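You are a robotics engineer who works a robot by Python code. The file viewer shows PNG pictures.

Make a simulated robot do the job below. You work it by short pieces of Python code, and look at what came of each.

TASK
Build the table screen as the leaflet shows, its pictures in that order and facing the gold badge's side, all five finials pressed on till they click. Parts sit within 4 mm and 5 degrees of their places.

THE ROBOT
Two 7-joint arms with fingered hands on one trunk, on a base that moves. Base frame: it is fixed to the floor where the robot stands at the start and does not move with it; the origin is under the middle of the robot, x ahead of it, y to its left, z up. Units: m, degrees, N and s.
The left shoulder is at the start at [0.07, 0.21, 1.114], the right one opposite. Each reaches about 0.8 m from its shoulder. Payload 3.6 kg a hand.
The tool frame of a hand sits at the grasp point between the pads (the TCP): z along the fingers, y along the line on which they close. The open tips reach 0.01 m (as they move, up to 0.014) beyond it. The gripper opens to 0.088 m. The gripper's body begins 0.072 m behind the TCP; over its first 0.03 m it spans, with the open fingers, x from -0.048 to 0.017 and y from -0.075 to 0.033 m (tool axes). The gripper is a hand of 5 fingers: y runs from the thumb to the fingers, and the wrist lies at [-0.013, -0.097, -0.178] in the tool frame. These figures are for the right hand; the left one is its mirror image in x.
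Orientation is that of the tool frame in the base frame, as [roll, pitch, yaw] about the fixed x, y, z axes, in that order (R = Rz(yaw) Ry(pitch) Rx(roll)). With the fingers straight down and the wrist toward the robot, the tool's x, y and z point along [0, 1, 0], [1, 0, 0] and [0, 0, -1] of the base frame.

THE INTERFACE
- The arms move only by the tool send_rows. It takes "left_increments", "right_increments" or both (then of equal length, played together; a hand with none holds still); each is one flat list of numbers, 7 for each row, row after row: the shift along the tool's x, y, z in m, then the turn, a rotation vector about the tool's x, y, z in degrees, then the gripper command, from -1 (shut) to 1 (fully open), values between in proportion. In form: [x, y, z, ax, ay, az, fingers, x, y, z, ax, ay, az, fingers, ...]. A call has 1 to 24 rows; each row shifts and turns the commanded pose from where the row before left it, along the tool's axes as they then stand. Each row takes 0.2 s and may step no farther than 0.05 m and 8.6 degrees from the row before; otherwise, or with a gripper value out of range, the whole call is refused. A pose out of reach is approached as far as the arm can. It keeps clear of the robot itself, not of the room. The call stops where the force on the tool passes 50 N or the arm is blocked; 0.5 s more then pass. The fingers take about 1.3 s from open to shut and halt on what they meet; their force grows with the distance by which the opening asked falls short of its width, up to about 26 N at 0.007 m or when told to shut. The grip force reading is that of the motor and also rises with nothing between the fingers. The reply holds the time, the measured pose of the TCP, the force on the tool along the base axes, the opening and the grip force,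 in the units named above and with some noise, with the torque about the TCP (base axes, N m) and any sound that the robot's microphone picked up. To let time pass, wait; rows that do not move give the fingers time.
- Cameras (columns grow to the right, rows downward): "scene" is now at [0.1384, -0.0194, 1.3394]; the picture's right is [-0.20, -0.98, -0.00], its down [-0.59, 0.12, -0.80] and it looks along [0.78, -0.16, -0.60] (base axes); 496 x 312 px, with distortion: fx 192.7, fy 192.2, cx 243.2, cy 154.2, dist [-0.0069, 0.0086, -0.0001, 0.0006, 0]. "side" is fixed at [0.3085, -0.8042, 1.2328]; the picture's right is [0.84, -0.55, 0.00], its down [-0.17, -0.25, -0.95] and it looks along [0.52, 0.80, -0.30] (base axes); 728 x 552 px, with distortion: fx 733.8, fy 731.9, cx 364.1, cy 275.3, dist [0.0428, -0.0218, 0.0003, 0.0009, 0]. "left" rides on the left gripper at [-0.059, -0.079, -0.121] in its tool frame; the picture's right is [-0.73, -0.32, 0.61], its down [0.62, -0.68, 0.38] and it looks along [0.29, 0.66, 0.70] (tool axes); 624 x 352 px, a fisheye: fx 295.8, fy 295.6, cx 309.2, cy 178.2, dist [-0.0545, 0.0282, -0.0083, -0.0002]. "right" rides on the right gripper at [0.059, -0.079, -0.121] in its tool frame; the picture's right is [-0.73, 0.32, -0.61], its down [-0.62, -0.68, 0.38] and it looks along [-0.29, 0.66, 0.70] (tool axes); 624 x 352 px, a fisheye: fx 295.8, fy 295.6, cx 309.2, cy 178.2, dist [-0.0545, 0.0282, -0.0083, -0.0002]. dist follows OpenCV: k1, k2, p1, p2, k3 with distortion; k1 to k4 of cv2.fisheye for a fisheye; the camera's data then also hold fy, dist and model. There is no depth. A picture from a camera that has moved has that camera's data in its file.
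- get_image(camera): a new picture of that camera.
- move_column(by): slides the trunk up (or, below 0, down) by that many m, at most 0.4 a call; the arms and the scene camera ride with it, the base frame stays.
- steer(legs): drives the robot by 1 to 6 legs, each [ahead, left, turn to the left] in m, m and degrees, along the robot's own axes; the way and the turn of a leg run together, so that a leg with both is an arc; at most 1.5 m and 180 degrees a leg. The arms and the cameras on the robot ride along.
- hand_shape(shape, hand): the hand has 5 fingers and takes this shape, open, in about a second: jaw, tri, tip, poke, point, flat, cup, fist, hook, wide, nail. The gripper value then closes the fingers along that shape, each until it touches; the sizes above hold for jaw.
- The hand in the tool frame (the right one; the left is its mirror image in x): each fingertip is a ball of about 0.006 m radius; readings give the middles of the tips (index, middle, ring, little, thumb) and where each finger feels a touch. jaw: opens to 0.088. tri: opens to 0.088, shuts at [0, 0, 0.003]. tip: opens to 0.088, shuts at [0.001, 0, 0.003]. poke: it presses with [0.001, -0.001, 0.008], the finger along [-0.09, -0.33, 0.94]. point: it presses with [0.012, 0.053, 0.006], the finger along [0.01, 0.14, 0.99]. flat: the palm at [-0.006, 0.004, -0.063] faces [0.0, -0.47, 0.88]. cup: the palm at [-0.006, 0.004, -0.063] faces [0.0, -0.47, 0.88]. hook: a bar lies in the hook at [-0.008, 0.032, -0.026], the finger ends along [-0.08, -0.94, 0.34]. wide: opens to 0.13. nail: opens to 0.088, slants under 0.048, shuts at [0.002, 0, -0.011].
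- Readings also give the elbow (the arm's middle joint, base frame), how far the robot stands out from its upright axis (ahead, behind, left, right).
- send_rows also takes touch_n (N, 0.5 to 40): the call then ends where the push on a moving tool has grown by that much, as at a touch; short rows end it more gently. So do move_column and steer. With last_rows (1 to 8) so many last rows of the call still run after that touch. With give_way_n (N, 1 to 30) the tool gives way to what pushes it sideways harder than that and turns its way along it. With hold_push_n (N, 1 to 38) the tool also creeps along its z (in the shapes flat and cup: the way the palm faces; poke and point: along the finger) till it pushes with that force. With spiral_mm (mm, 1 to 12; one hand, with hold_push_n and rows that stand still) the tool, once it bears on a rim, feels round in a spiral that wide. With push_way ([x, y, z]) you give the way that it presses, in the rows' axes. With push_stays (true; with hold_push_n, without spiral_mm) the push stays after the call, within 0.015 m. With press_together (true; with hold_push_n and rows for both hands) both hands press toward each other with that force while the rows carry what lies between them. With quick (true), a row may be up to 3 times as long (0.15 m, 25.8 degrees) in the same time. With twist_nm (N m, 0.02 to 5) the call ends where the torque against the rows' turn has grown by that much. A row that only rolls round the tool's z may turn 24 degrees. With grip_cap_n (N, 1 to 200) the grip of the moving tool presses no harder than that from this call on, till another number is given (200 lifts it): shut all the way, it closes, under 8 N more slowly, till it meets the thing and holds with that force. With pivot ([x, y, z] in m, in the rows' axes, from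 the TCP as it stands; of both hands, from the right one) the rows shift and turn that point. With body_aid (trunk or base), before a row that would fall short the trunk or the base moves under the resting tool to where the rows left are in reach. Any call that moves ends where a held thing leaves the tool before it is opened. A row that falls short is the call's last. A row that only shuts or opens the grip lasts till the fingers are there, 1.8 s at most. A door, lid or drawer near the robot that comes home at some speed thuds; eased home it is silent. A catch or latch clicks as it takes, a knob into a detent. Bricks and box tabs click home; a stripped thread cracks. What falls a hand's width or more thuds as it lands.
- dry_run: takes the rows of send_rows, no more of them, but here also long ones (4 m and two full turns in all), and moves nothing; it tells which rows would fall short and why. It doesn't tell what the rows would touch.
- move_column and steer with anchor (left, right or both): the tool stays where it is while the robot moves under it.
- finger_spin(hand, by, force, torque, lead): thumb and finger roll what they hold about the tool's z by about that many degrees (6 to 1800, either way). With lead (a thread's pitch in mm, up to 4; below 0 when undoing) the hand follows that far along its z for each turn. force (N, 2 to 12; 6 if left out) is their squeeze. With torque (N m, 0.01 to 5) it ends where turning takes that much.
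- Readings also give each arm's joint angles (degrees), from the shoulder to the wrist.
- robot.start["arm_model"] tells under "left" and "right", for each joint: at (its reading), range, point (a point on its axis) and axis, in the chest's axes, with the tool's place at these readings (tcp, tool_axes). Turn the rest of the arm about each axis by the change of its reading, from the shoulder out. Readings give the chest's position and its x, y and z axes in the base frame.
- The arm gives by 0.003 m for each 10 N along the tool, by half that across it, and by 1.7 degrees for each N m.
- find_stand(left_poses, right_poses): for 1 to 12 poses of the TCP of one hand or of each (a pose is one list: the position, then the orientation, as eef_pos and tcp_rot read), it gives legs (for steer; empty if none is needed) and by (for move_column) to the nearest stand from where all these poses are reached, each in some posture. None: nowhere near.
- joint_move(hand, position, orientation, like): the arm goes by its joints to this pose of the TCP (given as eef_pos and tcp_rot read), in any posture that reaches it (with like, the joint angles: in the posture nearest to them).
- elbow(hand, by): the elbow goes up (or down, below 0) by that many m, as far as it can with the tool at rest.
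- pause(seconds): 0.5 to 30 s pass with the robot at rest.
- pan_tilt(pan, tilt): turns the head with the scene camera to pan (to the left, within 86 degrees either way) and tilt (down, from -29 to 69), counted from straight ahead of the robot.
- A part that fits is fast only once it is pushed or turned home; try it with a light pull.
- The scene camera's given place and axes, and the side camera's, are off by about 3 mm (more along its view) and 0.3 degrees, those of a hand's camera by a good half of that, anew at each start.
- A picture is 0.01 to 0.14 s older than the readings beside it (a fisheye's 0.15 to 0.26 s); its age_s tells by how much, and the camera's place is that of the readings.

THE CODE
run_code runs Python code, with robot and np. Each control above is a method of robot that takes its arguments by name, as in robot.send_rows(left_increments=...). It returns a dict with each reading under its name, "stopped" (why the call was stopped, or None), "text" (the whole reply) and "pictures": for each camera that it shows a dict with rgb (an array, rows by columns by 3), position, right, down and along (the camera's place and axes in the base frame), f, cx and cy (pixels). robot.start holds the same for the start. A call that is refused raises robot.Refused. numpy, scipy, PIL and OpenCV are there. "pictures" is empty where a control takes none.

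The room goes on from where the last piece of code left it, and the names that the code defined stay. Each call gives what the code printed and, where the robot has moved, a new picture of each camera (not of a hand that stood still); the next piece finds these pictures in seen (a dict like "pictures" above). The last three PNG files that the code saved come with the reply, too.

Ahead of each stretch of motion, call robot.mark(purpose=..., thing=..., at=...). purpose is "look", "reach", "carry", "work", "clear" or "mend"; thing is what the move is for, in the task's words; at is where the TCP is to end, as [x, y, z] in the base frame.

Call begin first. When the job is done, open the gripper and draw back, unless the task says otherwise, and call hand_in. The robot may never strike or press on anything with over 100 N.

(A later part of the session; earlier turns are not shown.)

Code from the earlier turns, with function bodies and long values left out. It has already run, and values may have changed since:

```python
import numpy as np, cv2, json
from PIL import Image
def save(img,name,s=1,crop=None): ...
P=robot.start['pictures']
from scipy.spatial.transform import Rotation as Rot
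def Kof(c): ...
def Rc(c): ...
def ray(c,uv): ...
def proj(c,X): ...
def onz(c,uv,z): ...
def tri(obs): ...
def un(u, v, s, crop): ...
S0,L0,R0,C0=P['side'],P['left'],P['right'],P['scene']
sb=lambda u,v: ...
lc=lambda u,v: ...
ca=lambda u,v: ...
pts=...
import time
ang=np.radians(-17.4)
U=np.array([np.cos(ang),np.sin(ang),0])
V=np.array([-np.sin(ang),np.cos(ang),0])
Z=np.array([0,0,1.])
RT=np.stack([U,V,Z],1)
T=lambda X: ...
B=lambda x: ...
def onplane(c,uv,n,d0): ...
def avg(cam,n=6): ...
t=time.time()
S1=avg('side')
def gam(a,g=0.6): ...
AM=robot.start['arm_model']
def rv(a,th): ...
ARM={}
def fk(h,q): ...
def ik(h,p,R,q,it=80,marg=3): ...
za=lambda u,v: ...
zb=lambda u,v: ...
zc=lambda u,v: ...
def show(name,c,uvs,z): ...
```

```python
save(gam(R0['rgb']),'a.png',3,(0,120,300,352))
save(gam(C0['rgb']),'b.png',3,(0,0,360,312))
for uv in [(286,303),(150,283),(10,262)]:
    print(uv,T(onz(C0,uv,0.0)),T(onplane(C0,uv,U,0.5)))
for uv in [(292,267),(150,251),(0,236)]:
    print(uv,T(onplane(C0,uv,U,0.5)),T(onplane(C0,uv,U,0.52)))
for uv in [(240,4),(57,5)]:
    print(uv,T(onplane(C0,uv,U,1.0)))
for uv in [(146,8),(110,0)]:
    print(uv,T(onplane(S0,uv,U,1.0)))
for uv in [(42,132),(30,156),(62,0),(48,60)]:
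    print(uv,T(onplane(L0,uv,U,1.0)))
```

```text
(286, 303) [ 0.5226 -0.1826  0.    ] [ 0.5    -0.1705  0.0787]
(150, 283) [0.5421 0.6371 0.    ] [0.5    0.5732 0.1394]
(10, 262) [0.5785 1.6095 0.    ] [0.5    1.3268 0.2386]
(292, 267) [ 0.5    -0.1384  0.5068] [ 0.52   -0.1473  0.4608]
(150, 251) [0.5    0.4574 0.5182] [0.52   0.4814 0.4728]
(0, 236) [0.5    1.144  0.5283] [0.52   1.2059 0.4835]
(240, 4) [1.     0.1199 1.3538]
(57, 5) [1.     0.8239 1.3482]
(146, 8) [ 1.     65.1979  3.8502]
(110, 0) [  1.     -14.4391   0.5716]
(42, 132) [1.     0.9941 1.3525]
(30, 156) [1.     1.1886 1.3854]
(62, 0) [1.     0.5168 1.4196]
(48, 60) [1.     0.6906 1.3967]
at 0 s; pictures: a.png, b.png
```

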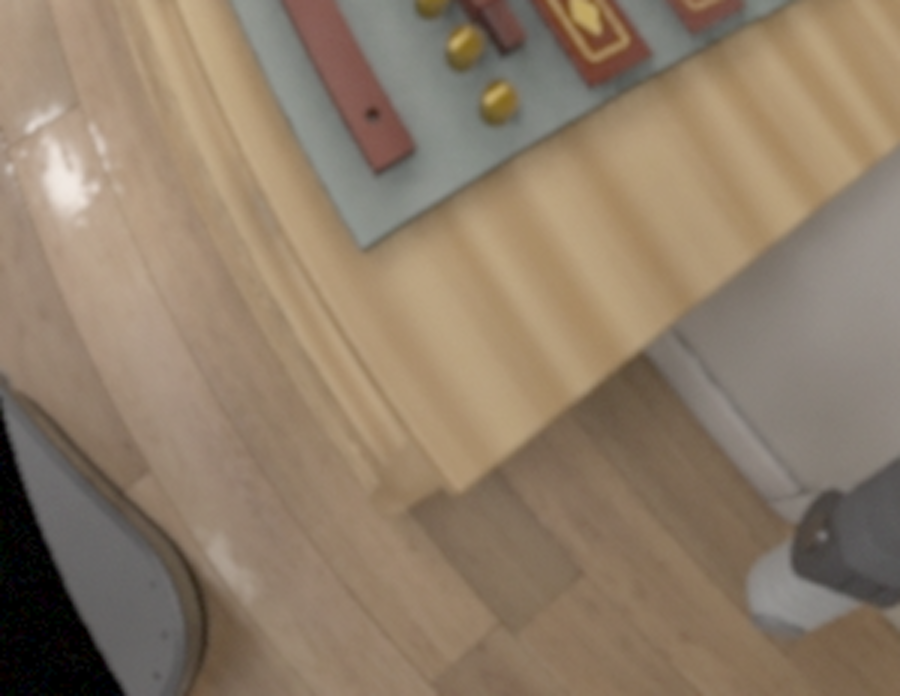

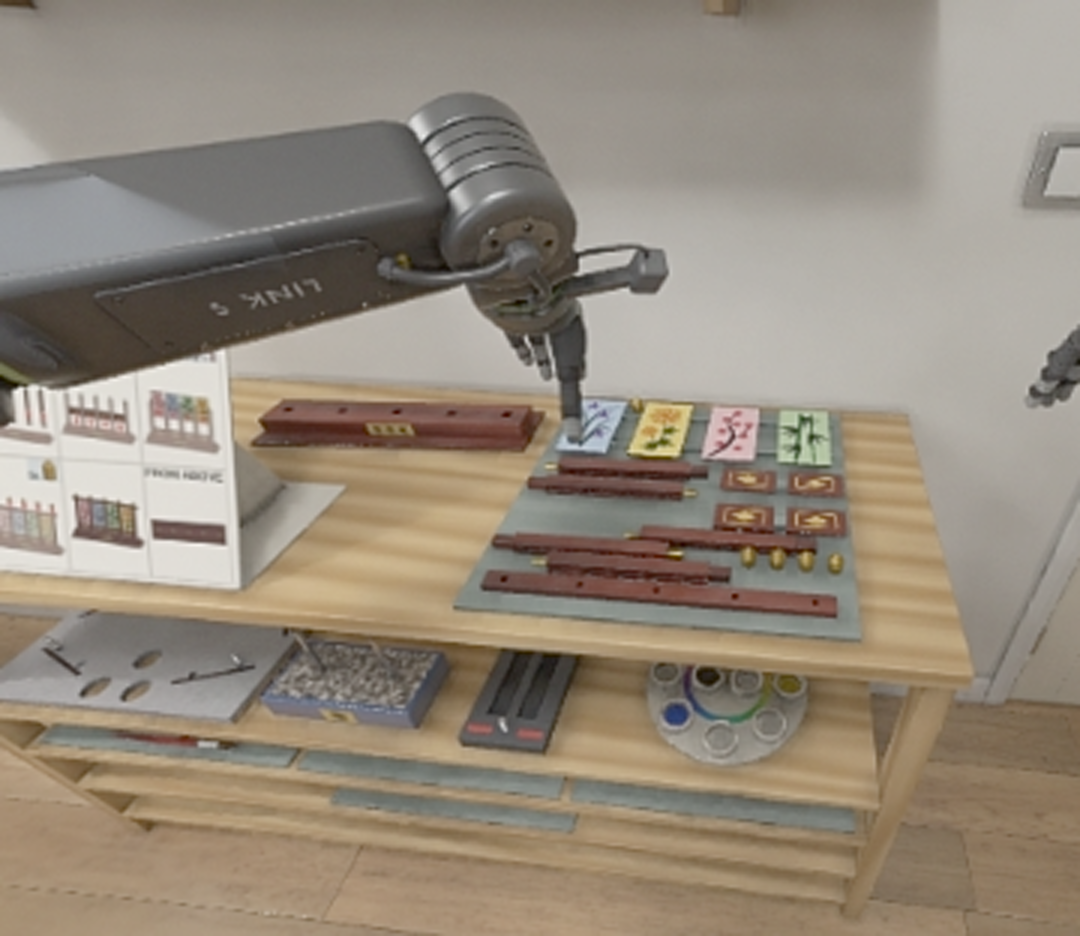

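```python
from scipy.spatial.transform import Slerp
from scipy.ndimage import gaussian_filter1d
ST=dict(robot.start); GR={'left':1.0,'right':1.0}
def upd(r):
    ST.update({k:v for k,v in r.items() if k!='pictures'}); return r
def pose(h,r=None):
    r=r or ST
    return T(r[h+'_eef_pos']), RT.T@Rot.from_euler('xyz',r[h+'_tcp_rot'],degrees=True).as_matrix()
def Ryz(y,z):
    z=np.array(z,float);z/=np.linalg.norm(z);y=np.array(y,float);y=y-z*(y@z);y/=np.linalg.norm(y)
    return np.stack([np.cross(y,z),y,z],1)
ex,ey,ez=np.eye(3)
rot=lambda a,d:rv(np.array(a,float)/np.linalg.norm(a),np.radians(d))
DOWN=Ryz(ex,-ez)
gv=lambda w:float(np.clip(w/0.044-1,-1,1))
def dense(p0,R0,g0,wps,vmax,wmax):
    Ps=[p0];Rs=[R0];Gs=[g0]
    for w in wps:
        p=np.array(w[0],float);R=w[1] if len(w)>1 and w[1] is not None else Rs[-1]
        g=w[2] if len(w)>2 and w[2] is not None else Gs[-1]
        k=w[3] if len(w)>3 else 1
        pa,Ra,ga=Ps[-1],Rs[-1],Gs[-1];r=Rot.from_matrix(Ra.T@R).as_rotvec()
        n=max(2,int(np.ceil(20*max(np.linalg.norm(p-pa)/vmax,np.degrees(np.linalg.norm(r))/wmax)/k)))
        for t in np.arange(1,n+1)/n:
            Ps.append(pa+(p-pa)*t);Rs.append(Ra@Rot.from_rotvec(r*t).as_matrix());Gs.append(ga+(g-ga)*t)
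    return np.array(Ps),np.array(Rs),np.array(Gs)
def plan(h,wps,vmax=0.047,wmax=8.2,n=None,sm=10,start=None,g0=None):
    p0,R0=start or pose(h)
    Ps,Rs,Gs=dense(p0,R0,GR[h] if g0 is None else g0,wps,vmax,wmax)
    pad=int(1.5*sm)
    def smo(A):
        A=np.concatenate([np.repeat(A[:1],2*pad+1,0),A,np.repeat(A[-1:],2*pad+1,0)])
        k=np.hanning(2*pad+3)[1:-1];k/=k.sum()
        from scipy.ndimage import convolve1d
        return convolve1d(A,k,axis=0,mode='nearest')[pad+1:-pad-1]
    Ps,Rs,Gs=smo(Ps),smo(Rs),smo(Gs)
    N=max(int(np.ceil((len(Ps)-1)/20)),n or 1)
    idx=np.round(np.linspace(0,len(Ps)-1,N+1)).astype(int)
    out=[]
    for i in idx:
        u_,s_,vt=np.linalg.svd(Rs[i]);out.append((Ps[i],u_@vt,float(np.clip(Gs[i],-1,1))))
    out[0]=(p0,R0,out[0][2])
    return out
def rows_of(tr):
    rows=[]
    for (pa,Ra,_),(pb,Rb,g) in zip(tr[:-1],tr[1:]):
        rows.append([float(x) for x in np.r_[Ra.T@(pb-pa),Rot.from_matrix(Ra.T@Rb).as_rotvec(degrees=True),g]])
    return rows
flat=lambda rows:[x for r in rows for x in r]
def brief(r,hs=('left','right')):
    s='t=%.1f stop=%s'%(r['clock'],r['stopped'])
    known=set(robot.start.keys())
    ex_={k:v for k,v in r.items() if k not in known}
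    for h in hs:
        p,R=pose(h,r)
        s+='\n %s p=%s y=%s z=%s F=%s w=%.4f gf=%.1f el=%s q=%s'%(h[0],p,R[:,1].round(3),R[:,2].round(3),T(r[h+'_wrist_force']).round(1),r[h+'_gripper_width'],r[h+'_finger_force'],T(r[h+'_elbow']).round(3),np.round(r[h+'_joint angles']).astype(int))
    if ex_: s+='\n '+str(ex_)
    print(s)
def send(left=None,right=None,quiet=False,**kw):
    n=max(len(left or []),len(right or []));k=int(np.ceil(n/24));sz=int(np.ceil(n/k))
    for i in range(0,n,sz):
        a={}
        if left:a['left_increments']=flat(left[i:i+sz])
        if right:a['right_increments']=flat(right[i:i+sz])
        r=upd(robot.send_rows(**a,**kw))
        if left:GR['left']=left[i:i+sz][-1][6]
        if right:GR['right']=right[i:i+sz][-1][6]
        if r['stopped']:break
    if not quiet or r['stopped']:brief(r,[h for h,x in (('left',left),('right',right)) if x])
    return r
def plan2(left=None,right=None,**pk):
    w={h:x for h,x in (('left',left),('right',right)) if x}
    n=max(len(plan(h,x,**pk))-1 for h,x in w.items())
    pk['n']=n
    return {h:plan(h,x,**pk) for h,x in w.items()}
def go(left=None,right=None,kw={},quiet=False,**pk):
    tr=plan2(left,right,**pk)
    return send(**{h:rows_of(t) for h,t in tr.items()},quiet=quiet,**kw)
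def dry(left=None,right=None,**pk):
    tr=plan2(left,right,**pk);a={}
    for h,t in tr.items():
        n=len(t)-1
        if n>24: t=[t[i] for i in np.round(np.linspace(0,n,25)).astype(int)]
        a[h+'_increments']=flat(rows_of(t))
    r=robot.dry_run(**a);print(n,'rows:',r['text']);return r
def mark(purpose,thing,at): robot.mark(purpose=purpose,thing=thing,at=[float(x) for x in B(at)])
def tc(c):
    c=dict(c)
    for k in ('position','right','down','along'):c[k]=T(c[k])
    return c
Rlook=rot(ez,14)@rot(ey,-34)@DOWN
cam=np.array([0.365,0.705,1.10]);plook=cam-Rlook@np.array([-0.059,-0.079,-0.121])
cc=dict(L0);cc.update(position=cam,right=Rlook@[-0.73,-0.32,0.61],down=Rlook@[0.62,-0.68,0.38],along=Rlook@[0.29,0.66,0.70])
print(plook,proj(cc,[[0.527,0.631,0.822],[0.678,0.631,1.085],[0.678,0.98,1.085],[0.527,0.98,0.822]]))
print(pose('left'))
dry(left=[(plook,Rlook)])
```

```text
[0.4799 0.7945 1.0439] [[605.0612 258.8543]
 [446.9737  -2.5636]
 [236.5991 177.7095]
 [339.2536 368.2508]]
(array([0.5362, 0.1893, 1.0939]), array([[-0.299 ,  0.9542, -0.0017],
       [ 0.9542,  0.299 , -0.0005],
       [ 0.    , -0.0017, -1.    ]]))
15 rows: left hand would fall short: row 11, 12, 13, 14, 15 (row 11: joint 7 at its end (1 is at the shoulder); short by 0.009 m and 1.0 degrees; no clear posture reaches the last pose from here; it does with the base 0.1 m ahead and 0.0 to the left; with body_aid the robot looks for a place from which the rows are in reach)
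left fingertips at the last pose, as now bent (base frame): [[0.735, 0.608, 1.07], [0.737, 0.622, 1.07], [0.736, 0.636, 1.072], [0.727, 0.65, 1.085], [0.653, 0.618, 1.016]]
at 0 s; pictures: scene, side
```

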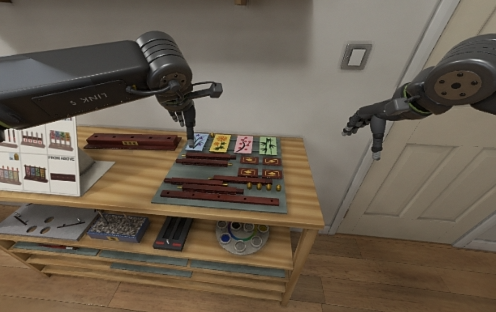

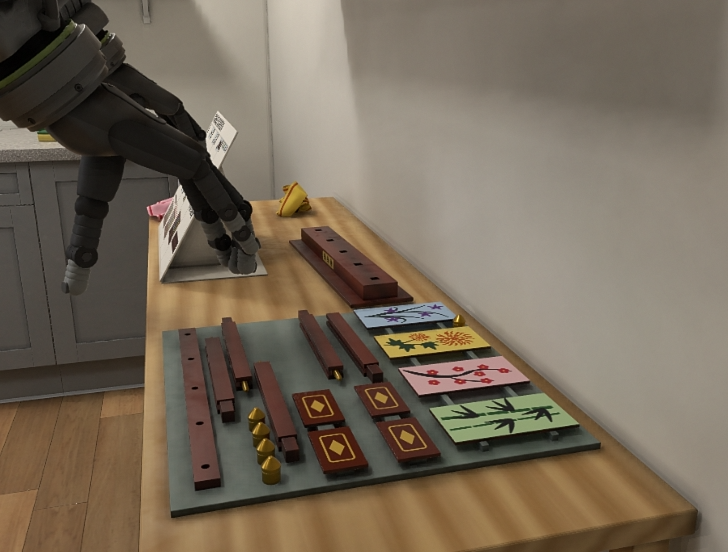

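```python
def chest(r=None):
    r=r or ST
    A=np.array(r['chest axes']).T;u_,s_,vt=np.linalg.svd(A)
    return T(r['chest position']),RT.T@(u_@vt)
rng=np.random.default_rng(0)
def sols(h,p,R,ch,n=40):
    c,Rch=ch;pp=Rch.T@(np.array(p)-c);RR=Rch.T@R;out=[]
    lim=ARM[h]['lim']
    for i in range(n):
        q,e=ik(h,pp,RR,rng.uniform(lim[:,0],lim[:,1])*0.8,it=60)
        if e<5e-4:
            out.append((q,Rch@fk(h,q)[2][3]+c,np.minimum(q-lim[:,0],lim[:,1]-q).min()))
    return out
def best(name,h,p,R,ch,n=40):
    o=sols(h,p,R,ch,n)
    if not o: print(name,'none');return
    for sg in (1,-1):
        b=[x for x in o if x[0][5]*sg>0]
        if b:
            q,el,m=max(b,key=lambda x:x[2]);print(name,'q',np.round(q).astype(int),'el',el.round(2),'m%.0f'%m,'n',len(b))
best('look',"left",plook,Rlook,chest())
CH=(np.array([0.225,0.42,1.16]),np.eye(3))
for v in (0.81,0.63,0.45):
    for z in (1.03,1.19): best('L top %.2f %.2f'%(v,z),'left',[0.865,v,z],DOWN,CH)
best('L ho','left',[0.72,0.42,1.14],DOWN,CH)
best('L rail','left',[0.558,0.148,0.835],DOWN,CH)
RA=Ryz(-ey,ex);RB=Ryz(ey,ex)
best('R hoA','right',[0.72,0.42,1.02],RA,CH)
best('R hoB','right',[0.72,0.42,1.02],RB,CH)
best('R sock4','right',[0.869,0.54,0.97],RB,CH)
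best('R postA','right',[0.59,0.17,0.84],DOWN,CH)
best('R postE','right',[0.775,0.22,0.84],DOWN,CH)
for v in (0.31,-0.02):
    best('R pic+ %.2f'%v,'right',[0.85,v,0.84],Ryz(ey,-ez),CH)
    best('R pic- %.2f'%v,'right',[0.85,v,0.84],Ryz(-ey,-ez),CH)
```

```text
look none
L top 0.81 1.03 q [ 100   57  -97   73  -96   58 -161] el [0.48 0.87 1.19] m11 n 6
L top 0.81 1.03 q [ 109   56 -112   73   91  -52   19] el [0.48 0.87 1.21] m29 n 24
L top 0.81 1.19 q [134   1 134  57  56  59 135] el [0.53 0.66 1.36] m13 n 4
L top 0.81 1.19 q [-51 135  57  57 109 -65   8] el [0.48 0.83 1.3 ] m12 n 17
L top 0.63 1.03 q [ 122   35 -133   86  -91   45 -127] el [0.53 0.79 1.29] m14 n 10
L top 0.63 1.03 q [ 115   39 -120   86   82  -52   52] el [0.53 0.8  1.26] m27 n 10
L top 0.63 1.19 q [ 116   36  -94   72  -95   77 -143] el [0.53 0.79 1.27] m4 n 3
L top 0.63 1.19 q [ 121   35 -104   72   91  -72   37] el [0.52 0.79 1.29] m9 n 8
L top 0.45 1.03 q [ 102   17 -100   76 -110   68 -115] el [0.59 0.69 1.22] m13 n 3
L top 0.45 1.03 q [ 110   14 -114   76   79  -60   68] el [0.58 0.68 1.26] m21 n 5
L top 0.45 1.19 q [ 131    6 -126   60  -66   62 -133] el [0.53 0.64 1.35] m19 n 5
L top 0.45 1.19 q [ 134    3 -134   60  122  -58   45] el [0.53 0.63 1.36] m13 n 9
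L ho q [ 134   18 -111  103  -88   70  -97] el [0.52 0.7  1.36] m11 n 6
L ho q [ 137   17 -115  103   95  -66   83] el [0.51 0.69 1.37] m15 n 6
L rail none
R hoA none
R hoB q [  -1   -9  -20  131 -157   48   65] el [0.31 0.27 0.86] m7 n 13
R hoB q [  6   7 -29 131  13 -42 -90] el [0.35 0.19 0.86] m13 n 24
R sock4 q [  90    3 -126   80  151   50 -131] el [0.6  0.22 1.15] m13 n 17
R sock4 q [ 57  10 -77  80 -33 -29   0] el [0.55 0.19 1.  ] m33 n 13
R postA none
R postE q [  90   48 -117  105 -139   51  -98] el [0.52 0.   1.15] m25 n 5
R postE q [  90   48 -117  105   41  -51   81] el [0.52 0.   1.15] m30 n 11
R pic+ 0.31 q [  85   14 -125   35  -21   62   88] el [0.59 0.16 1.12] m19 n 18
R pic+ 0.31 q [  80   16 -104   35  137  -65  -86] el [0.59 0.15 1.1 ] m16 n 8
R pic- 0.31 none
R pic+ -0.02 none
R pic- -0.02 q [  86   -4  121   42   29   51 -103] el [0.6  0.21 1.12] m19 n 9
R pic- -0.02 q [  81   -6  107   42 -134  -54   72] el [0.6  0.22 1.11] m17 n 16
at 0 s; pictures: none, as the robot has not moved
```

```python
AZ={}
for h in ARM:
    x,R,P_,A_=fk(h,np.zeros(7));AZ[h]=dict(x=x,R=R,P=P_,A=A_)
    print(h,A_.round(2).tolist(),P_.round(3).tolist())
def dec3(R,a,b,c,sg):
    # R=rv(a,t1)rv(b,t2)rv(c,t3), a _|_ b, b _|_ c ; batch
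    v=R@c; A_=a@c;B_=a@np.cross(b,c);ph=np.arctan2(B_,A_)
    t2=ph+sg*np.arccos(np.clip((v@a)/np.hypot(A_,B_),-1,1))
    w=np.cos(t2)[:,None]*c+np.sin(t2)[:,None]*np.cross(b,c)
    wp=w-np.outer(w@a,a);vp=v-np.outer(v@a,a)
    t1=np.arctan2(np.cross(wp,vp)@a,(wp*vp).sum(1))
    M=(Rot.from_rotvec(np.outer(t1,a))*Rot.from_rotvec(np.outer(t2,b))).inv().as_matrix()@R
    mb=M@b;t3=np.arctan2(np.cross(b,mb)@c,mb@b)
    return (np.degrees(np.stack([t1,t2,t3],1))+180)%360-180
SW=np.arange(-60,181,5.)
def aik(h,p,R,ch,sw=SW):
    """swivel 0 = elbow down, 90 = out, 180 = up. returns q[branch(+,-),sw,7], elbow, margin"""
    c,Rch=ch;a=AZ[h];A=np.round(a['A']);S=a['P'][1];W0=a['P'][5];E0=a['P'][3]
    pp=Rch.T@(np.array(p)-c);RR=Rch.T@R@a['R'].T
    W=pp+RR@(W0-a['x']);d=W-S;L=np.linalg.norm(d)
    if 'tab' not in a:
        es=np.arange(13,144.1,0.5);a['tab']=(es,np.array([np.linalg.norm(E0+rv(A[3],np.radians(e))@(W0-E0)-S) for e in es]))
    es,Ls=a['tab']
    if L>Ls[0] or L<Ls[-1]:return None
    e=np.interp(-L,-Ls,es);R4=rv(A[3],np.radians(e));d0=(E0+R4@(W0-E0)-S);d0/=np.linalg.norm(d0)
    n0=np.cross(A[3],d0)*-1;n0/=np.linalg.norm(n0)
    if n0@(E0-S)<0 and e>30:n0=-n0
    d=d/L;dn=-ez+d*d[2];dn/=np.linalg.norm(dn);o=np.cross(d,dn)*(1 if h=='left' else -1)
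    n=np.outer(np.cos(np.radians(sw)),dn)+np.outer(np.sin(np.radians(sw)),o)
    F0=np.stack([d0,n0,np.cross(d0,n0)],1);F=np.stack([np.broadcast_to(d,n.shape),n,np.cross(d,n)],2)
    Rs=F@F0.T;lim=ARM[h]['lim']
    cand=[dec3(Rs,A[0],A[1],A[2],s) for s in (1,-1)]
    mg=[np.minimum(q-lim[:3,0],lim[:3,1]-q).min(1) for q in cand]
    k=np.argmin([np.abs(q[:,1]).mean() for q in cand])
    qs=cand[k]
    Rw=np.transpose(Rs@R4,(0,2,1))@RR
    Q=[np.c_[qs,np.full(len(sw),e),dec3(Rw,A[4],A[5],A[6],s)] for s in (1,-1)]
    Q=np.array(sorted(Q,key=lambda q:-q[:,5].mean()))
    M=np.minimum(Q-lim[:,0],lim[:,1]-Q).min(2)
    El=(S+Rs@(E0-S))@Rch.T+c
    return Q,El,M,L,Rch@W+c
def rep(name,h,p,R,ch):
    o=aik(h,p,R,ch)
    if o is None:print(name,'out of reach');return
    Q,El,M,L,W=o;s='%s L%.2f'%(name,L)
    for b in (0,1):
        ok=M[b]>2
        if ok.any():
            i=M[b].argmax();s+=' | %s sw %d..%d best %d m%d q%s'%('+-'[b],SW[ok].min(),SW[ok].max(),SW[i],M[b,i],np.round(Q[b,i]).astype(int).tolist())
    print(s)
for h in ARM:
    rep('start',h,*pose(h),chest());Q,El,M,L,W=aik(h,*pose(h),chest());i=np.linalg.norm(El-T(ST[h+'_elbow']),axis=1).argmin();print(SW[i],Q[:,i].round(0))
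```

```text
left [[0.0, -1.0, 0.0], [1.0, 0.0, 0.0], [-0.0, 0.0, 1.0], [-0.0, -1.0, 0.0], [-0.0, 0.0, 1.0], [-0.0, -1.0, 0.0], [-0.0, 0.0, 1.0]] [[0.067, 0.144, 0.0], [0.067, 0.212, -0.0], [0.068, 0.212, -0.092], [0.097, 0.211, -0.307], [0.068, 0.211, -0.4], [0.069, 0.211, -0.598], [0.069, 0.211, -0.653]]
right [[0.0, -1.0, 0.0], [-1.0, -0.0, -0.0], [0.0, -0.0, -1.0], [0.0, -1.0, 0.0], [0.0, -0.0, -1.0], [0.0, -1.0, 0.0], [0.0, -0.0, -1.0]] [[0.067, -0.141, 0.0], [0.067, -0.209, 0.001], [0.067, -0.209, -0.091], [0.097, -0.209, -0.306], [0.068, -0.209, -0.399], [0.069, -0.21, -0.597], [0.069, -0.21, -0.652]]
start L0.47 | + sw 110..160 best 135 m22 q[136, 13, -124, 89, -78, 59, -111] | - sw 110..160 best 135 m22 q[136, 13, -124, 89, 102, -59, 69]
105.0 [[ 116.   21.  -96.   89. -100.   80. -110.]
 [ 116.   21.  -96.   89.   80.  -80.   70.]]
start L0.36
95.0 [[-174.   72. -166.  118.  -85.   67. -146.]
 [-174.   72. -166.  118.   95.  -67.   34.]]
at 0 s; pictures: none, as the robot has not moved
```

```python
def aik(h,p,R,ch,sw=SW):
    c,Rch=ch;a=AZ[h];A=np.round(a['A']);S=a['P'][1];W0=a['P'][5];E0=a['P'][3]
    pp=Rch.T@(np.array(p)-c);RR=Rch.T@R@a['R'].T
    W=pp+RR@(W0-a['x']);d=W-S;L=np.linalg.norm(d)
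    es,Ls=a['tab']
    if L>Ls[0] or L<Ls[-1]:return None
    e=np.interp(-L,-Ls,es);R4=rv(A[3],np.radians(e));d0=(E0+R4@(W0-E0)-S);d0/=np.linalg.norm(d0)
    n0=np.cross(A[3],d0)*-1;n0/=np.linalg.norm(n0)
    if n0@(E0-S)<0 and e>30:n0=-n0
    d=d/L;dn=-ez+d*d[2];dn/=np.linalg.norm(dn);o=np.cross(d,dn)*(1 if h=='left' else -1)
    n=np.outer(np.cos(np.radians(sw)),dn)+np.outer(np.sin(np.radians(sw)),o)
    F0=np.stack([d0,n0,np.cross(d0,n0)],1);F=np.stack([np.broadcast_to(d,n.shape),n,np.cross(d,n)],2)
    Rs=F@F0.T;lim=ARM[h]['lim']
    cand=[dec3(Rs,A[0],A[1],A[2],s) for s in (1,-1)]
    mg=[np.minimum(q-lim[:3,0],lim[:3,1]-q).min(1) for q in cand]
    qs=np.where((mg[0]>mg[1])[:,None],cand[0],cand[1])
    Rw=np.transpose(Rs@R4,(0,2,1))@RR
    Q=[np.c_[qs,np.full(len(sw),e),dec3(Rw,A[4],A[5],A[6],s)] for s in (1,-1)]
    Q=np.array(sorted(Q,key=lambda q:-q[:,5].mean()))
    M=np.minimum(Q-lim[:,0],lim[:,1]-Q).min(2)
    El=(S+Rs@(E0-S))@Rch.T+c
    return Q,El,M,L,Rch@W+c
def rep(name,h,p,R,ch,bs=(1,)):
    o=aik(h,p,R,ch)
    if o is None:print(name,'out of reach');return
    Q,El,M,L,W=o;s='%s L%.2f'%(name,L)
    for b in bs:
        ok=M[b]>2
        if ok.any():
            i=M[b].argmax();s+=' |%s sw %d..%d b%d m%d q%s'%('+-'[b],SW[ok].min(),SW[ok].max(),SW[i],M[b,i],' '.join(map(str,np.round(Q[b,i]).astype(int))))
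    print(s)
for vc,H in ((0.45,1.22),(0.38,1.22)):
    CH=(np.array([0.23,vc,H]),np.eye(3));print('--',vc,H)
    for v in (0.81,0.49):
        for z in (1.0,1.19): rep('L top %.2f %.2f'%(v,z),'left',[0.862,v,z],DOWN,CH)
    rep('R sock4','right',[0.869,0.54,0.97],RB,CH)
    rep('R sock5','right',[0.873,0.45,0.97],RB,CH)
    for n,p in dict(A=(0.59,0.15),B=(0.617,0.22),C=(0.643,0.05),D=(0.732,0.22),E=(0.775,0.2)).items():rep('R post'+n,'right',[*p,0.84],DOWN,CH)
    for p in [(0.85,0.31),(0.85,0.2),(0.85,0.09),(0.85,-0.02),(0.69,0.06),(0.69,-0.03),(0.765,-0.03)]:
        rep('R + %s'%(p,),'right',[*p,0.84],Ryz(ey,-ez),CH)
        rep('R - %s'%(p,),'right',[*p,0.84],Ryz(-ey,-ez),CH)
```

```text
-- 0.45 1.22
L top 0.81 1.00 L0.50 |- sw 45..145 b100 m34 q95 57 -105 80 76 -46 31
L top 0.81 1.19 L0.52 |- sw 75..135 b105 m21 q126 50 -122 73 100 -59 20
L top 0.49 1.00 L0.50 |- sw 75..145 b120 m26 q105 15 -121 80 71 -52 78
L top 0.49 1.19 L0.52 |- sw 100..155 b130 m22 q127 12 -123 73 101 -59 58
R sock4 L0.50 |- sw -15..135 b75 m37 q58 14 -89 78 -50 -32 24
R sock5 L0.48 |- sw -20..135 b80 m51 q58 28 -88 86 -58 -28 33
R postA L0.30 |- sw 15..115 b45 m12 q-26 31 8 131 23 -68 15
R postB L0.30 |- sw 5..120 b70 m13 q1 58 -36 131 13 -67 58
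R postC L0.38 |- sw 20..170 b75 m31 q-23 58 6 113 42 -49 21
R postD L0.40 |- sw -25..125 b105 m31 q76 56 -112 109 27 -50 84
R postE L0.43 |- sw -30..130 b105 m37 q76 54 -109 98 34 -44 76
R + (0.85, 0.31) out of reach
R - (0.85, 0.31) L0.60
R + (0.85, 0.2) out of reach
R - (0.85, 0.2) L0.58 |- sw -50..140 b135 m5 q84 8 -137 42 92 -75 129
R + (0.85, 0.09) out of reach
R - (0.85, 0.09) L0.58 |- sw -60..140 b-55 m10 q58 -12 56 42 -87 -70 76
R + (0.85, -0.02) out of reach
R - (0.85, -0.02) L0.60 |- sw -60..145 b-60 m15 q66 8 67 18 -95 -63 79
R + (0.69, 0.06) L0.53 |- sw 85..135 b120 m19 q81 62 -119 67 145 -62 -112
R - (0.69, 0.06) L0.44 |- sw 125..130 b125 m4 q95 49 -137 97 63 -77 150
R + (0.69, -0.03) L0.58 |- sw 125..135 b130 m3 q76 56 -122 38 156 -78 -128
R - (0.69, -0.03) L0.46 |- sw -60..130 b125 m10 q94 59 -136 90 59 -71 137
R + (0.765, -0.03) out of reach
R - (0.765, -0.03) L0.53 |- sw -60..135 b-50 m13 q49 -10 60 68 -72 -65 49
-- 0.38 1.22
L top 0.81 1.00 L0.52 |- sw 35..150 b100 m36 q94 60 -104 70 87 -44 14
L top 0.81 1.19 L0.54 |- sw 70..145 b105 m21 q126 52 -125 62 108 -59 5
L top 0.49 1.00 L0.48 |- sw 70..140 b115 m28 q104 27 -119 86 67 -52 73
L top 0.49 1.19 L0.50 |- sw 95..145 b125 m22 q128 22 -124 79 99 -58 54
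R sock4 L0.53 |- sw -5..135 b75 m24 q60 1 -92 65 -49 -34 26
R sock5 L0.50 |- sw -15..135 b80 m40 q61 17 -92 79 -51 -33 29
R postA L0.28 |- sw -5..120 b50 m9 q-18 41 -14 135 10 -71 39
R postB L0.30 |- sw -25..120 b110 m11 q83 48 -131 131 13 -70 112
R postC L0.35 |- sw 20..165 b70 m23 q-15 56 -6 120 30 -57 34
R postD L0.40 |- sw -25..130 b110 m25 q84 42 -122 109 27 -55 98
R postE L0.43 |- sw -25..130 b105 m30 q79 44 -113 99 33 -50 86
R + (0.85, 0.31) out of reach
R - (0.85, 0.31) out of reach
R + (0.85, 0.2) out of reach
R - (0.85, 0.2) L0.59 |- sw 140..140 b140 m3 q82 -3 -143 32 101 -78 129
R + (0.85, 0.09) out of reach
R - (0.85, 0.09) L0.58 |- sw -60..140 b135 m7 q85 13 -137 43 90 -73 127
R + (0.85, -0.02) out of reach
R - (0.85, -0.02) L0.58 |- sw -60..140 b-60 m14 q61 -7 64 38 -91 -66 74
R + (0.69, 0.06) L0.50 |- sw 70..130 b115 m26 q80 61 -116 79 138 -53 -99
R - (0.69, 0.06) L0.43 |- sw 130..130 b130 m4 q98 37 -142 99 71 -76 160
R + (0.69, -0.03) L0.54 |- sw 90..135 b120 m16 q79 62 -117 62 145 -65 -114
R - (0.69, -0.03) L0.44 |- sw -40..130 b125 m5 q95 52 -137 96 62 -76 147
R + (0.765, -0.03) L0.60
R - (0.765, -0.03) L0.51 |- sw -55..135 b130 m10 q92 40 -137 75 72 -70 136
at 0 s; pictures: none, as the robot has not moved
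```

```python
def leg_to(u,v,hd=0.0):
    x,y,th=ST['robot x, y, heading'];D=B([u,v,0])[:2]-[x,y];dth=np.degrees(ang)+hd-th
    a=np.radians(th+dth/2);d=np.array([[np.cos(a),np.sin(a)],[-np.sin(a),np.cos(a)]])@D/np.sinc(np.radians(dth/2)/np.pi)
    return [float(d[0]),float(d[1]),float(dth)]
def where(): 
    x,y,th=ST['robot x, y, heading'];print('robot',T([x,y,0])[:2],'hd %.1f'%(th-np.degrees(ang)),'chest',chest()[0],ST['stands out'])
mark('look','leaflet',[0.568,0.46,1.094])
r=upd(robot.steer(legs=[leg_to(0.0,0.44)]));brief(r);where()
r=upd(robot.pan_tilt(pan=15,tilt=20));print(r['head pan, tilt'])
C1=tc(avg('scene',3));save(gam(C1['rgb'],0.8),'a.png',3)
```

```text
t=3.1 stop=None
 l p=[0.5706 0.4514 1.0937] y=[ 1.    -0.01  -0.002] z=[-0.002  0.002 -1.   ] F=[0.2 0.2 1.1] w=0.0877 gf=0.0 el=[0.344 0.726 1.238] q=[ 116   21  -95   90 -101   81 -110]
 r p=[0.4394 0.0742 1.0927] y=[ 1.    -0.012 -0.002] z=[-0.002  0.    -1.   ] F=[-0.4  0.4  0.5] w=0.0878 gf=0.1 el=[ 0.08  -0.06   1.227] q=[  8 110  11 119  97 -65  35]
robot [0.0009 0.4356] hd -0.8 chest [0.0035 0.4365 1.1142] [0.633, 0.267, 0.357, 0.573]
[14.9, 20.0]
at 4 s; pictures: scene, right, left, side, a.png
```

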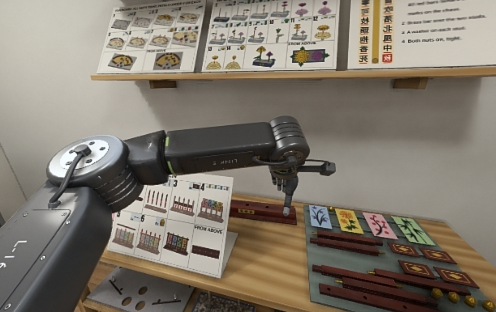

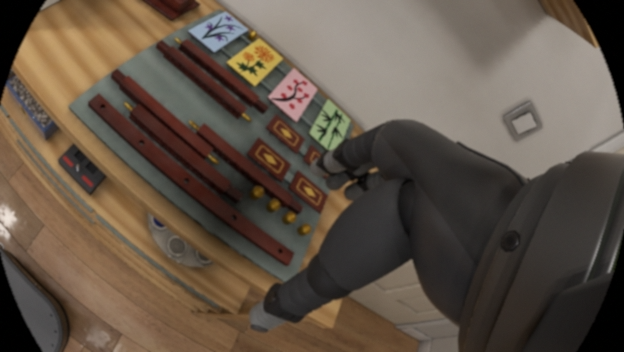

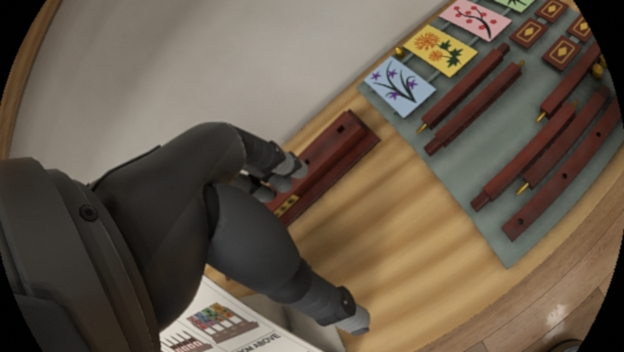

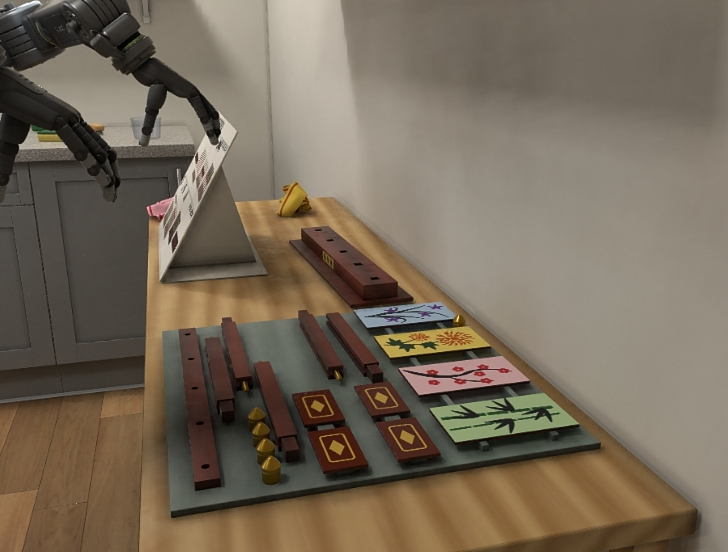

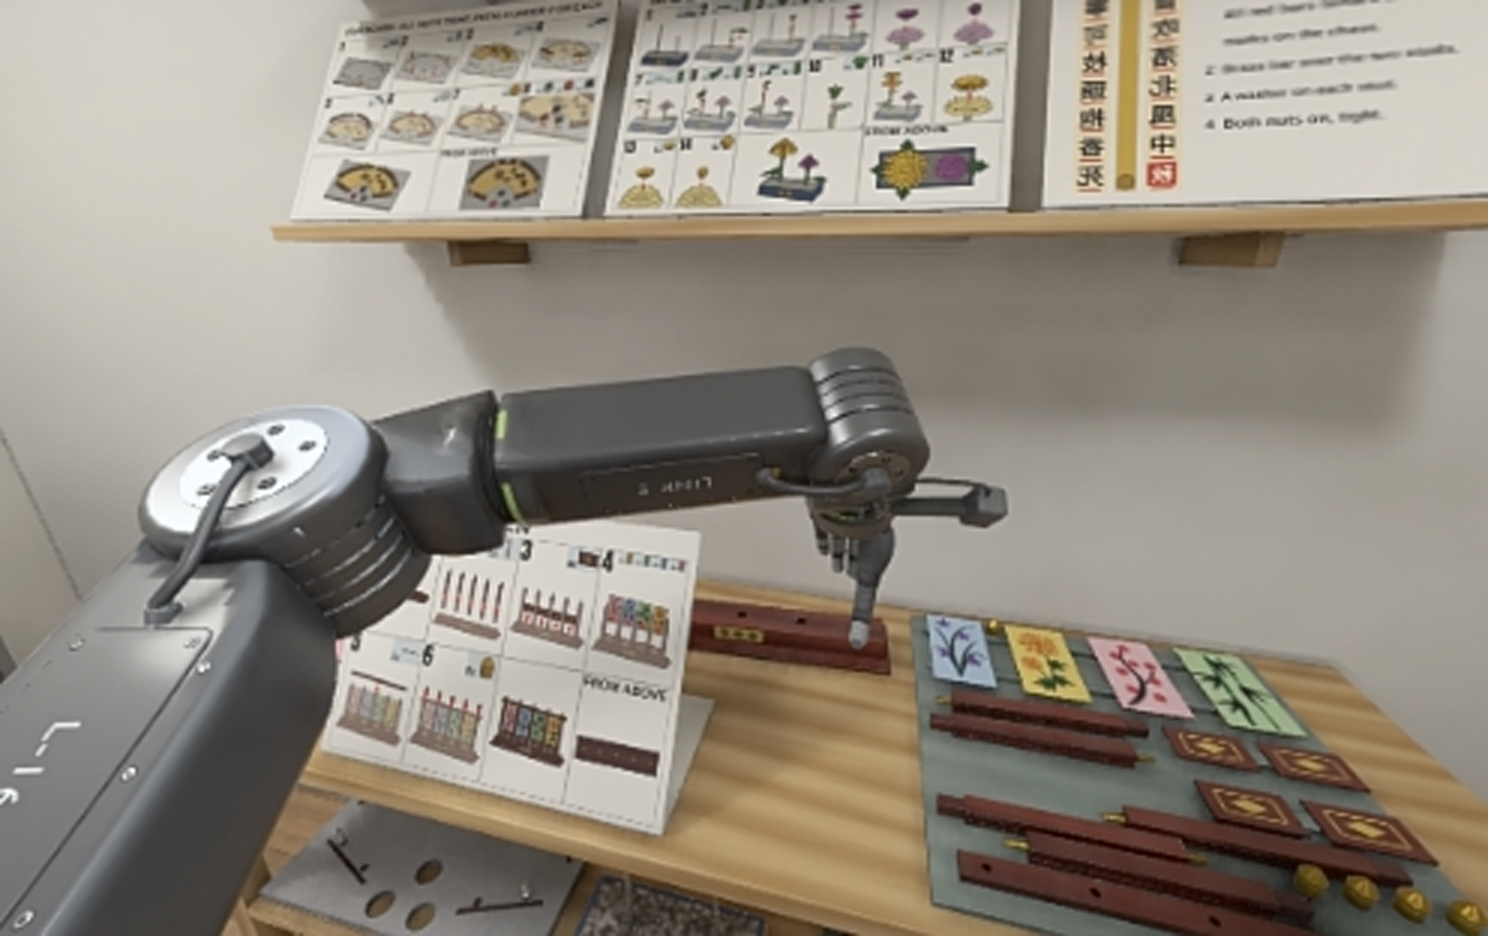

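```python
S0t,L0t,R0t,C0t,S1t=tc(S0),tc(L0),tc(R0),tc(C0),tc(S1)
L1=tc(avg('left',3));R1=tc(avg('right',3))
print(C1['position'],L1['position'],R1['position'])
def sheet(items,name):
    ims=[cv2.resize(gam(c['rgb'],g)[cr[1]:cr[3],cr[0]:cr[2]],None,fx=s,fy=s,interpolation=cv2.INTER_CUBIC) for c,cr,s,g in items]
    H=max(i.shape[0] for i in ims)
    Image.fromarray(np.hstack([np.pad(i,((0,H-i.shape[0]),(0,0),(0,0))) for i in ims])).save(name)
sheet([(C1,(80,60,200,100),6,0.7),(C1,(380,60,496,100),6,0.7)],'a.png')
sheet([(L1,(0,0,100,200),3,0.6),(R1,(500,0,624,100),5,0.6),(L0t,(0,0,100,200),3,0.6)],'b.png')
```

```text
[0.1445 0.458  1.3662] [0.4901 0.3925 1.2154] [0.3599 0.1343 1.2154]
at 4 s; pictures: a.png, b.png
```

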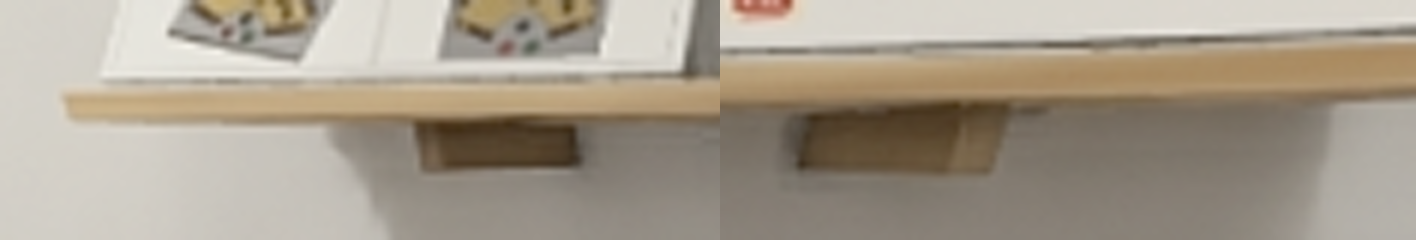

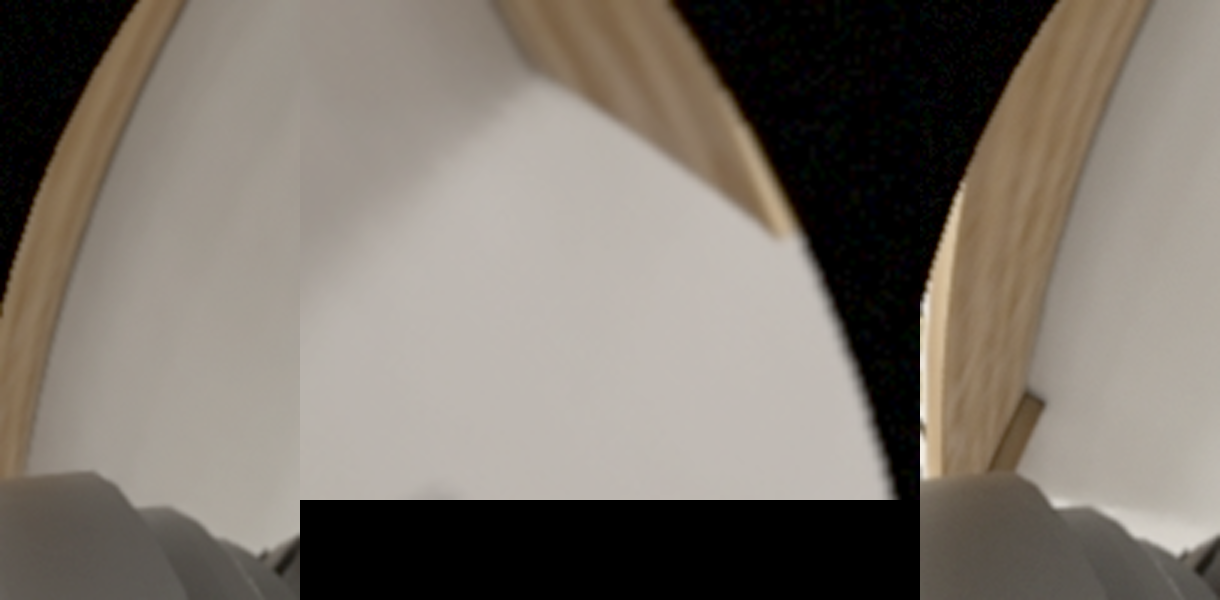

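```python
a1=lambda u,v:un(u,v,6,(80,60));a2=lambda u,v:un(u-720,v,6,(380,60))
for u0 in (1.0,1.03):
    print('wall',u0,[onplane(C1,p,ex,u0) for p in (a1(578,165),a2(800,168),a1(330,125))], onplane(R1,un(535-300,72,5,(500,0)),ex,u0), onplane(L0t,un(1030-920,392,3,(0,0)),ex,u0))
for z in (1.39,1.40,1.41):
    print(z,onz(R1,un(780-300,238,5,(500,0)),z),onz(R1,un(535-300,72,5,(500,0)),z),onz(L0t,un(945-920,400,3,(0,0)),z))
for u0 in (0.75,0.8,0.85): print(u0,[onplane(C1,p,ex,u0) for p in (a1(68,120),a1(66,95),a1(442,170),a2(950,173))])
print(tri([(C1,a2(800,168)),(C0t,un(703,12,3,(0,0)))]),tri([(C1,a1(578,165)),(L0t,un(1045-920,403,3,(0,0)))]))
Rlook=rot(ez,8)@rot(ey,-36)@DOWN
cam=np.array([0.385,0.77,1.11]);plook=cam-Rlook@np.array([-0.059,-0.079,-0.121])
cc.update(position=cam,right=Rlook@[-0.73,-0.32,0.61],down=Rlook@[0.62,-0.68,0.38],along=Rlook@[0.29,0.66,0.70])
print(plook,proj(cc,[[0.527,0.631,0.822],[0.678,0.631,1.085],[0.678,0.98,1.085],[0.527,0.98,0.822]]))
print(onz(C1,un(322,752,3,(0,0)),0.822),onz(C1,un(661,833,3,(0,0)),0.822))
rep('look','left',plook,Rlook,chest(),(0,1))
```

```text
wall 1.0 [array([1.    , 1.0027, 1.3522]), array([1.    , 0.1114, 1.3517]), array([1.    , 1.2287, 1.3831])] [ 1.     -0.1291  1.3844] [1.     1.0023 1.3759]
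wall 1.03 [array([1.03  , 1.0218, 1.3518]), array([1.03  , 0.0992, 1.3512]), array([1.03  , 1.2557, 1.3837])] [ 1.03   -0.1414  1.3924] [1.03   1.0535 1.3852]
1.39 [ 0.7911 -0.1325  1.39  ] [ 1.0211 -0.1378  1.39  ] [0.7996 0.7296 1.39  ]
1.4 [ 0.8158 -0.1478  1.4   ] [ 1.0589 -0.1534  1.4   ] [0.8179 0.7648 1.4   ]
1.41 [ 0.8405 -0.1631  1.41  ] [ 1.0968 -0.1689  1.41  ] [0.8362 0.8    1.41  ]
0.75 [array([0.75  , 1.1959, 1.3819]), array([0.75  , 1.1924, 1.3962]), array([0.75  , 0.9322, 1.3535]), array([0.75  , 0.158 , 1.3539])]
0.8 [array([0.8   , 1.2569, 1.3832]), array([0.8   , 1.2531, 1.3987]), array([0.8   , 0.9713, 1.3524]), array([0.8   , 0.1332, 1.3528])]
0.85 [array([0.85  , 1.3178, 1.3845]), array([0.85  , 1.3137, 1.4012]), array([0.85  , 1.0105, 1.3514]), array([0.85  , 0.1085, 1.3518])]
(array([0.9447, 0.1338, 1.3532]), [array([ 0.1, -0.2]), array([-0. ,  0.2])]) (array([0.9959, 1.0001, 1.3523]), [array([-0.,  0.]), array([-0., -0.])])
[0.5105 0.8472 1.0585] [[646.5801 248.7977]
 [483.5364  -4.8069]
 [248.6529 192.5506]
 [372.5117 401.6938]]
[0.5251 1.0441 0.822 ] [0.5273 0.6275 0.822 ]
look L0.32 |+ sw 25..150 b55 m16 q-2 63 26 127 -140 62 -146 |- sw 25..150 b55 m16 q-2 63 26 127 40 -62 34
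at 4 s; pictures: none, as the robot has not moved
```

```python
CAM={'left':(np.array([-0.059,-0.079,-0.121]),np.array([[-0.73,-0.32,0.61],[0.62,-0.68,0.38],[0.29,0.66,0.70]]).T),
     'right':(np.array([0.059,-0.079,-0.121]),np.array([[-0.73,0.32,-0.61],[-0.62,-0.68,0.38],[-0.29,0.66,0.70]]).T)}
for h,c in (('left',L1),('right',R1)):
    p,R=pose(h);CAM[h]=(R.T@(c['position']-p),R.T@Rc(c));print(CAM[h][0])
def vcam(h,p,R):
    c=dict(L0 if h=='left' else R0);M=R@CAM[h][1]
    c.update(position=np.array(p)+R@CAM[h][0],right=M[:,0],down=M[:,1],along=M[:,2]);return c
fm=np.zeros((352,624),np.uint8);cv2.circle(fm,(309,178),305,1,-1)
cv2.fillPoly(fm,[np.array([(0,150),(90,175),(200,115),(240,118),(312,160),(300,200),(305,260),(375,305),(375,340),(280,305),(225,275),(190,310),(160,352),(0,352)])],0)
FM={'left':fm,'right':fm[:,::-1]}
def vis(h,c,X):
    uv=np.round(proj(c,X)).astype(int);ok=(uv[:,0]>2)&(uv[:,0]<622)&(uv[:,1]>2)&(uv[:,1]<350)
    o=np.zeros(len(uv),bool);o[ok]=FM[h][uv[ok,1],uv[ok,0]]>0;return o
G=np.array([[0.527+0.151*b,0.64+0.39*a,0.822+0.263*b] for a in np.linspace(0,1,14) for b in np.linspace(0.08,0.97,10)])
res=[];cam=np.array([0.36,0.80,1.11])
for yw in range(-10,41,5):
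  for pt in range(20,61,4):
    for rl in range(-60,61,10):
        R=rot(ez,yw)@rot(ey,-pt)@DOWN@rot([0,0.4,0.914],rl);p=cam-R@CAM['left'][0]
        res.append((vis('left',vcam('left',p,R),G).mean(),yw,pt,rl))
res.sort(reverse=True)
for s,yw,pt,rl in res[:6]:
    R=rot(ez,yw)@rot(ey,-pt)@DOWN@rot([0,0.4,0.914],rl);p=cam-R@CAM['left'][0]
    rep('%.2f %d %d %d %s'%(s,yw,pt,rl,p),'left',p,R,chest())
```

```text
[-0.0589 -0.0798 -0.1216]
[ 0.0596 -0.0803 -0.1227]
0.90 10 36 50 [0.5088 0.8457 1.09  ] L0.33 |- sw 40..180 b65 m19 q-4 76 29 124 58 -58 -13
0.90 5 24 -40 [0.4474 0.8687 0.9992] L0.30 |- sw 50..180 b65 m11 q-35 63 50 132 47 -66 72
0.89 10 40 50 [0.5098 0.8459 1.1008] L0.33 |- sw 35..180 b55 m18 q6 68 25 126 54 -62 -18
0.89 5 24 -50 [0.4409 0.8638 0.9916] L0.28 |- sw 50..180 b65 m9 q-35 62 50 135 44 -69 83
0.89 0 24 -50 [0.4461 0.8566 0.9916] L0.29 |- sw 45..180 b60 m11 q-28 59 46 133 48 -69 75
0.89 10 24 -40 [0.4411 0.876  0.9992] L0.29 |- sw 55..180 b65 m9 q-35 63 51 134 43 -70 77
at 4 s; pictures: none, as the robot has not moved
```

```python
Rlook=rot(ez,10)@rot(ey,-36)@DOWN@rot([0,0.4,0.914],50);plook=cam-Rlook@CAM['left'][0]
Q,El,M,L,W=aik('left',plook,Rlook,chest());i=np.argmin(abs(SW-80));ql=Q[1,i];print(ql,El[i])
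c,Rch=chest();q0=np.array(ST['left_joint angles'])
for t in np.linspace(0,1,9):
    x,R,P_,_=fk('left',q0+(ql-q0)*t);print((Rch@x+c).round(2),(Rch@P_[5]+c).round(2),(Rch@P_[3]+c).round(2))
def bpose(p,R): return [float(x) for x in B(p)],[float(x) for x in Rot.from_matrix(RT@R).as_euler('xyz',degrees=True)]
```

```text
[106.9306  95.7732 -90.1566 124.4843  58.5098 -46.2382  -3.6235] [0.0764 0.9549 1.1139]
[0.57 0.45 1.1 ] [0.47 0.47 1.27] [0.34 0.73 1.24]
[0.53 0.43 1.1 ] [0.48 0.52 1.27] [0.33 0.77 1.23]
[0.51 0.42 1.15] [0.48 0.58 1.26] [0.31 0.82 1.21]
[0.52 0.44 1.22] [0.47 0.64 1.26] [0.28 0.86 1.2 ]
[0.55 0.51 1.28] [0.45 0.69 1.25] [0.25 0.89 1.18]
[0.58 0.61 1.29] [0.43 0.73 1.23] [0.21 0.92 1.16]
[0.59 0.72 1.26] [0.4  0.78 1.22] [0.17 0.94 1.15]
[0.57 0.8  1.18] [0.37 0.81 1.21] [0.12 0.95 1.13]
[0.51 0.85 1.09] [0.33 0.84 1.19] [0.08 0.95 1.11]
at 4 s; pictures: none, as the robot has not moved
```

```python
mark('look','leaflet',plook)
p_,o_=bpose(plook,Rlook)
r=upd(robot.joint_move(hand='left',position=p_,orientation=o_,like=[float(x) for x in ql]));brief(r,['left'])
L2=tc(avg('left',6))
def rect(c,o,a,b,res=0.0003,inter=cv2.INTER_CUBIC):
    o,a,b=map(np.array,(o,a,b));W_=int(np.linalg.norm(a)/res);H_=int(np.linalg.norm(b)/res)
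    i,j=np.meshgrid((np.arange(W_)+.5)/W_,(np.arange(H_)+.5)/H_)
    uv=proj(c,o+i.reshape(-1,1)*a+j.reshape(-1,1)*b).reshape(H_,W_,2).astype(np.float32)
    return cv2.remap(c['rgb'],uv[...,0],uv[...,1],inter)
im=rect(L2,[0.684,1.06,1.095],[0,-0.45,0],[-0.162,0,-0.282])
im=cv2.addWeighted(im,1.8,cv2.GaussianBlur(im,(0,0),5),-0.8,0)
Image.fromarray(im).save('a.png')
```

```text
t=8.3 stop=None
 l p=[0.5089 0.8461 1.0897] y=[ 0.755 -0.583  0.299] z=[ 0.594  0.418 -0.687] F=[ 0.3 -0.1 -0.4] w=0.0878 gf=0.0 el=[0.077 0.955 1.115] q=[104  96 -87 125  59 -46  -4]
at 8 s; pictures: scene, left, side, a.png
```

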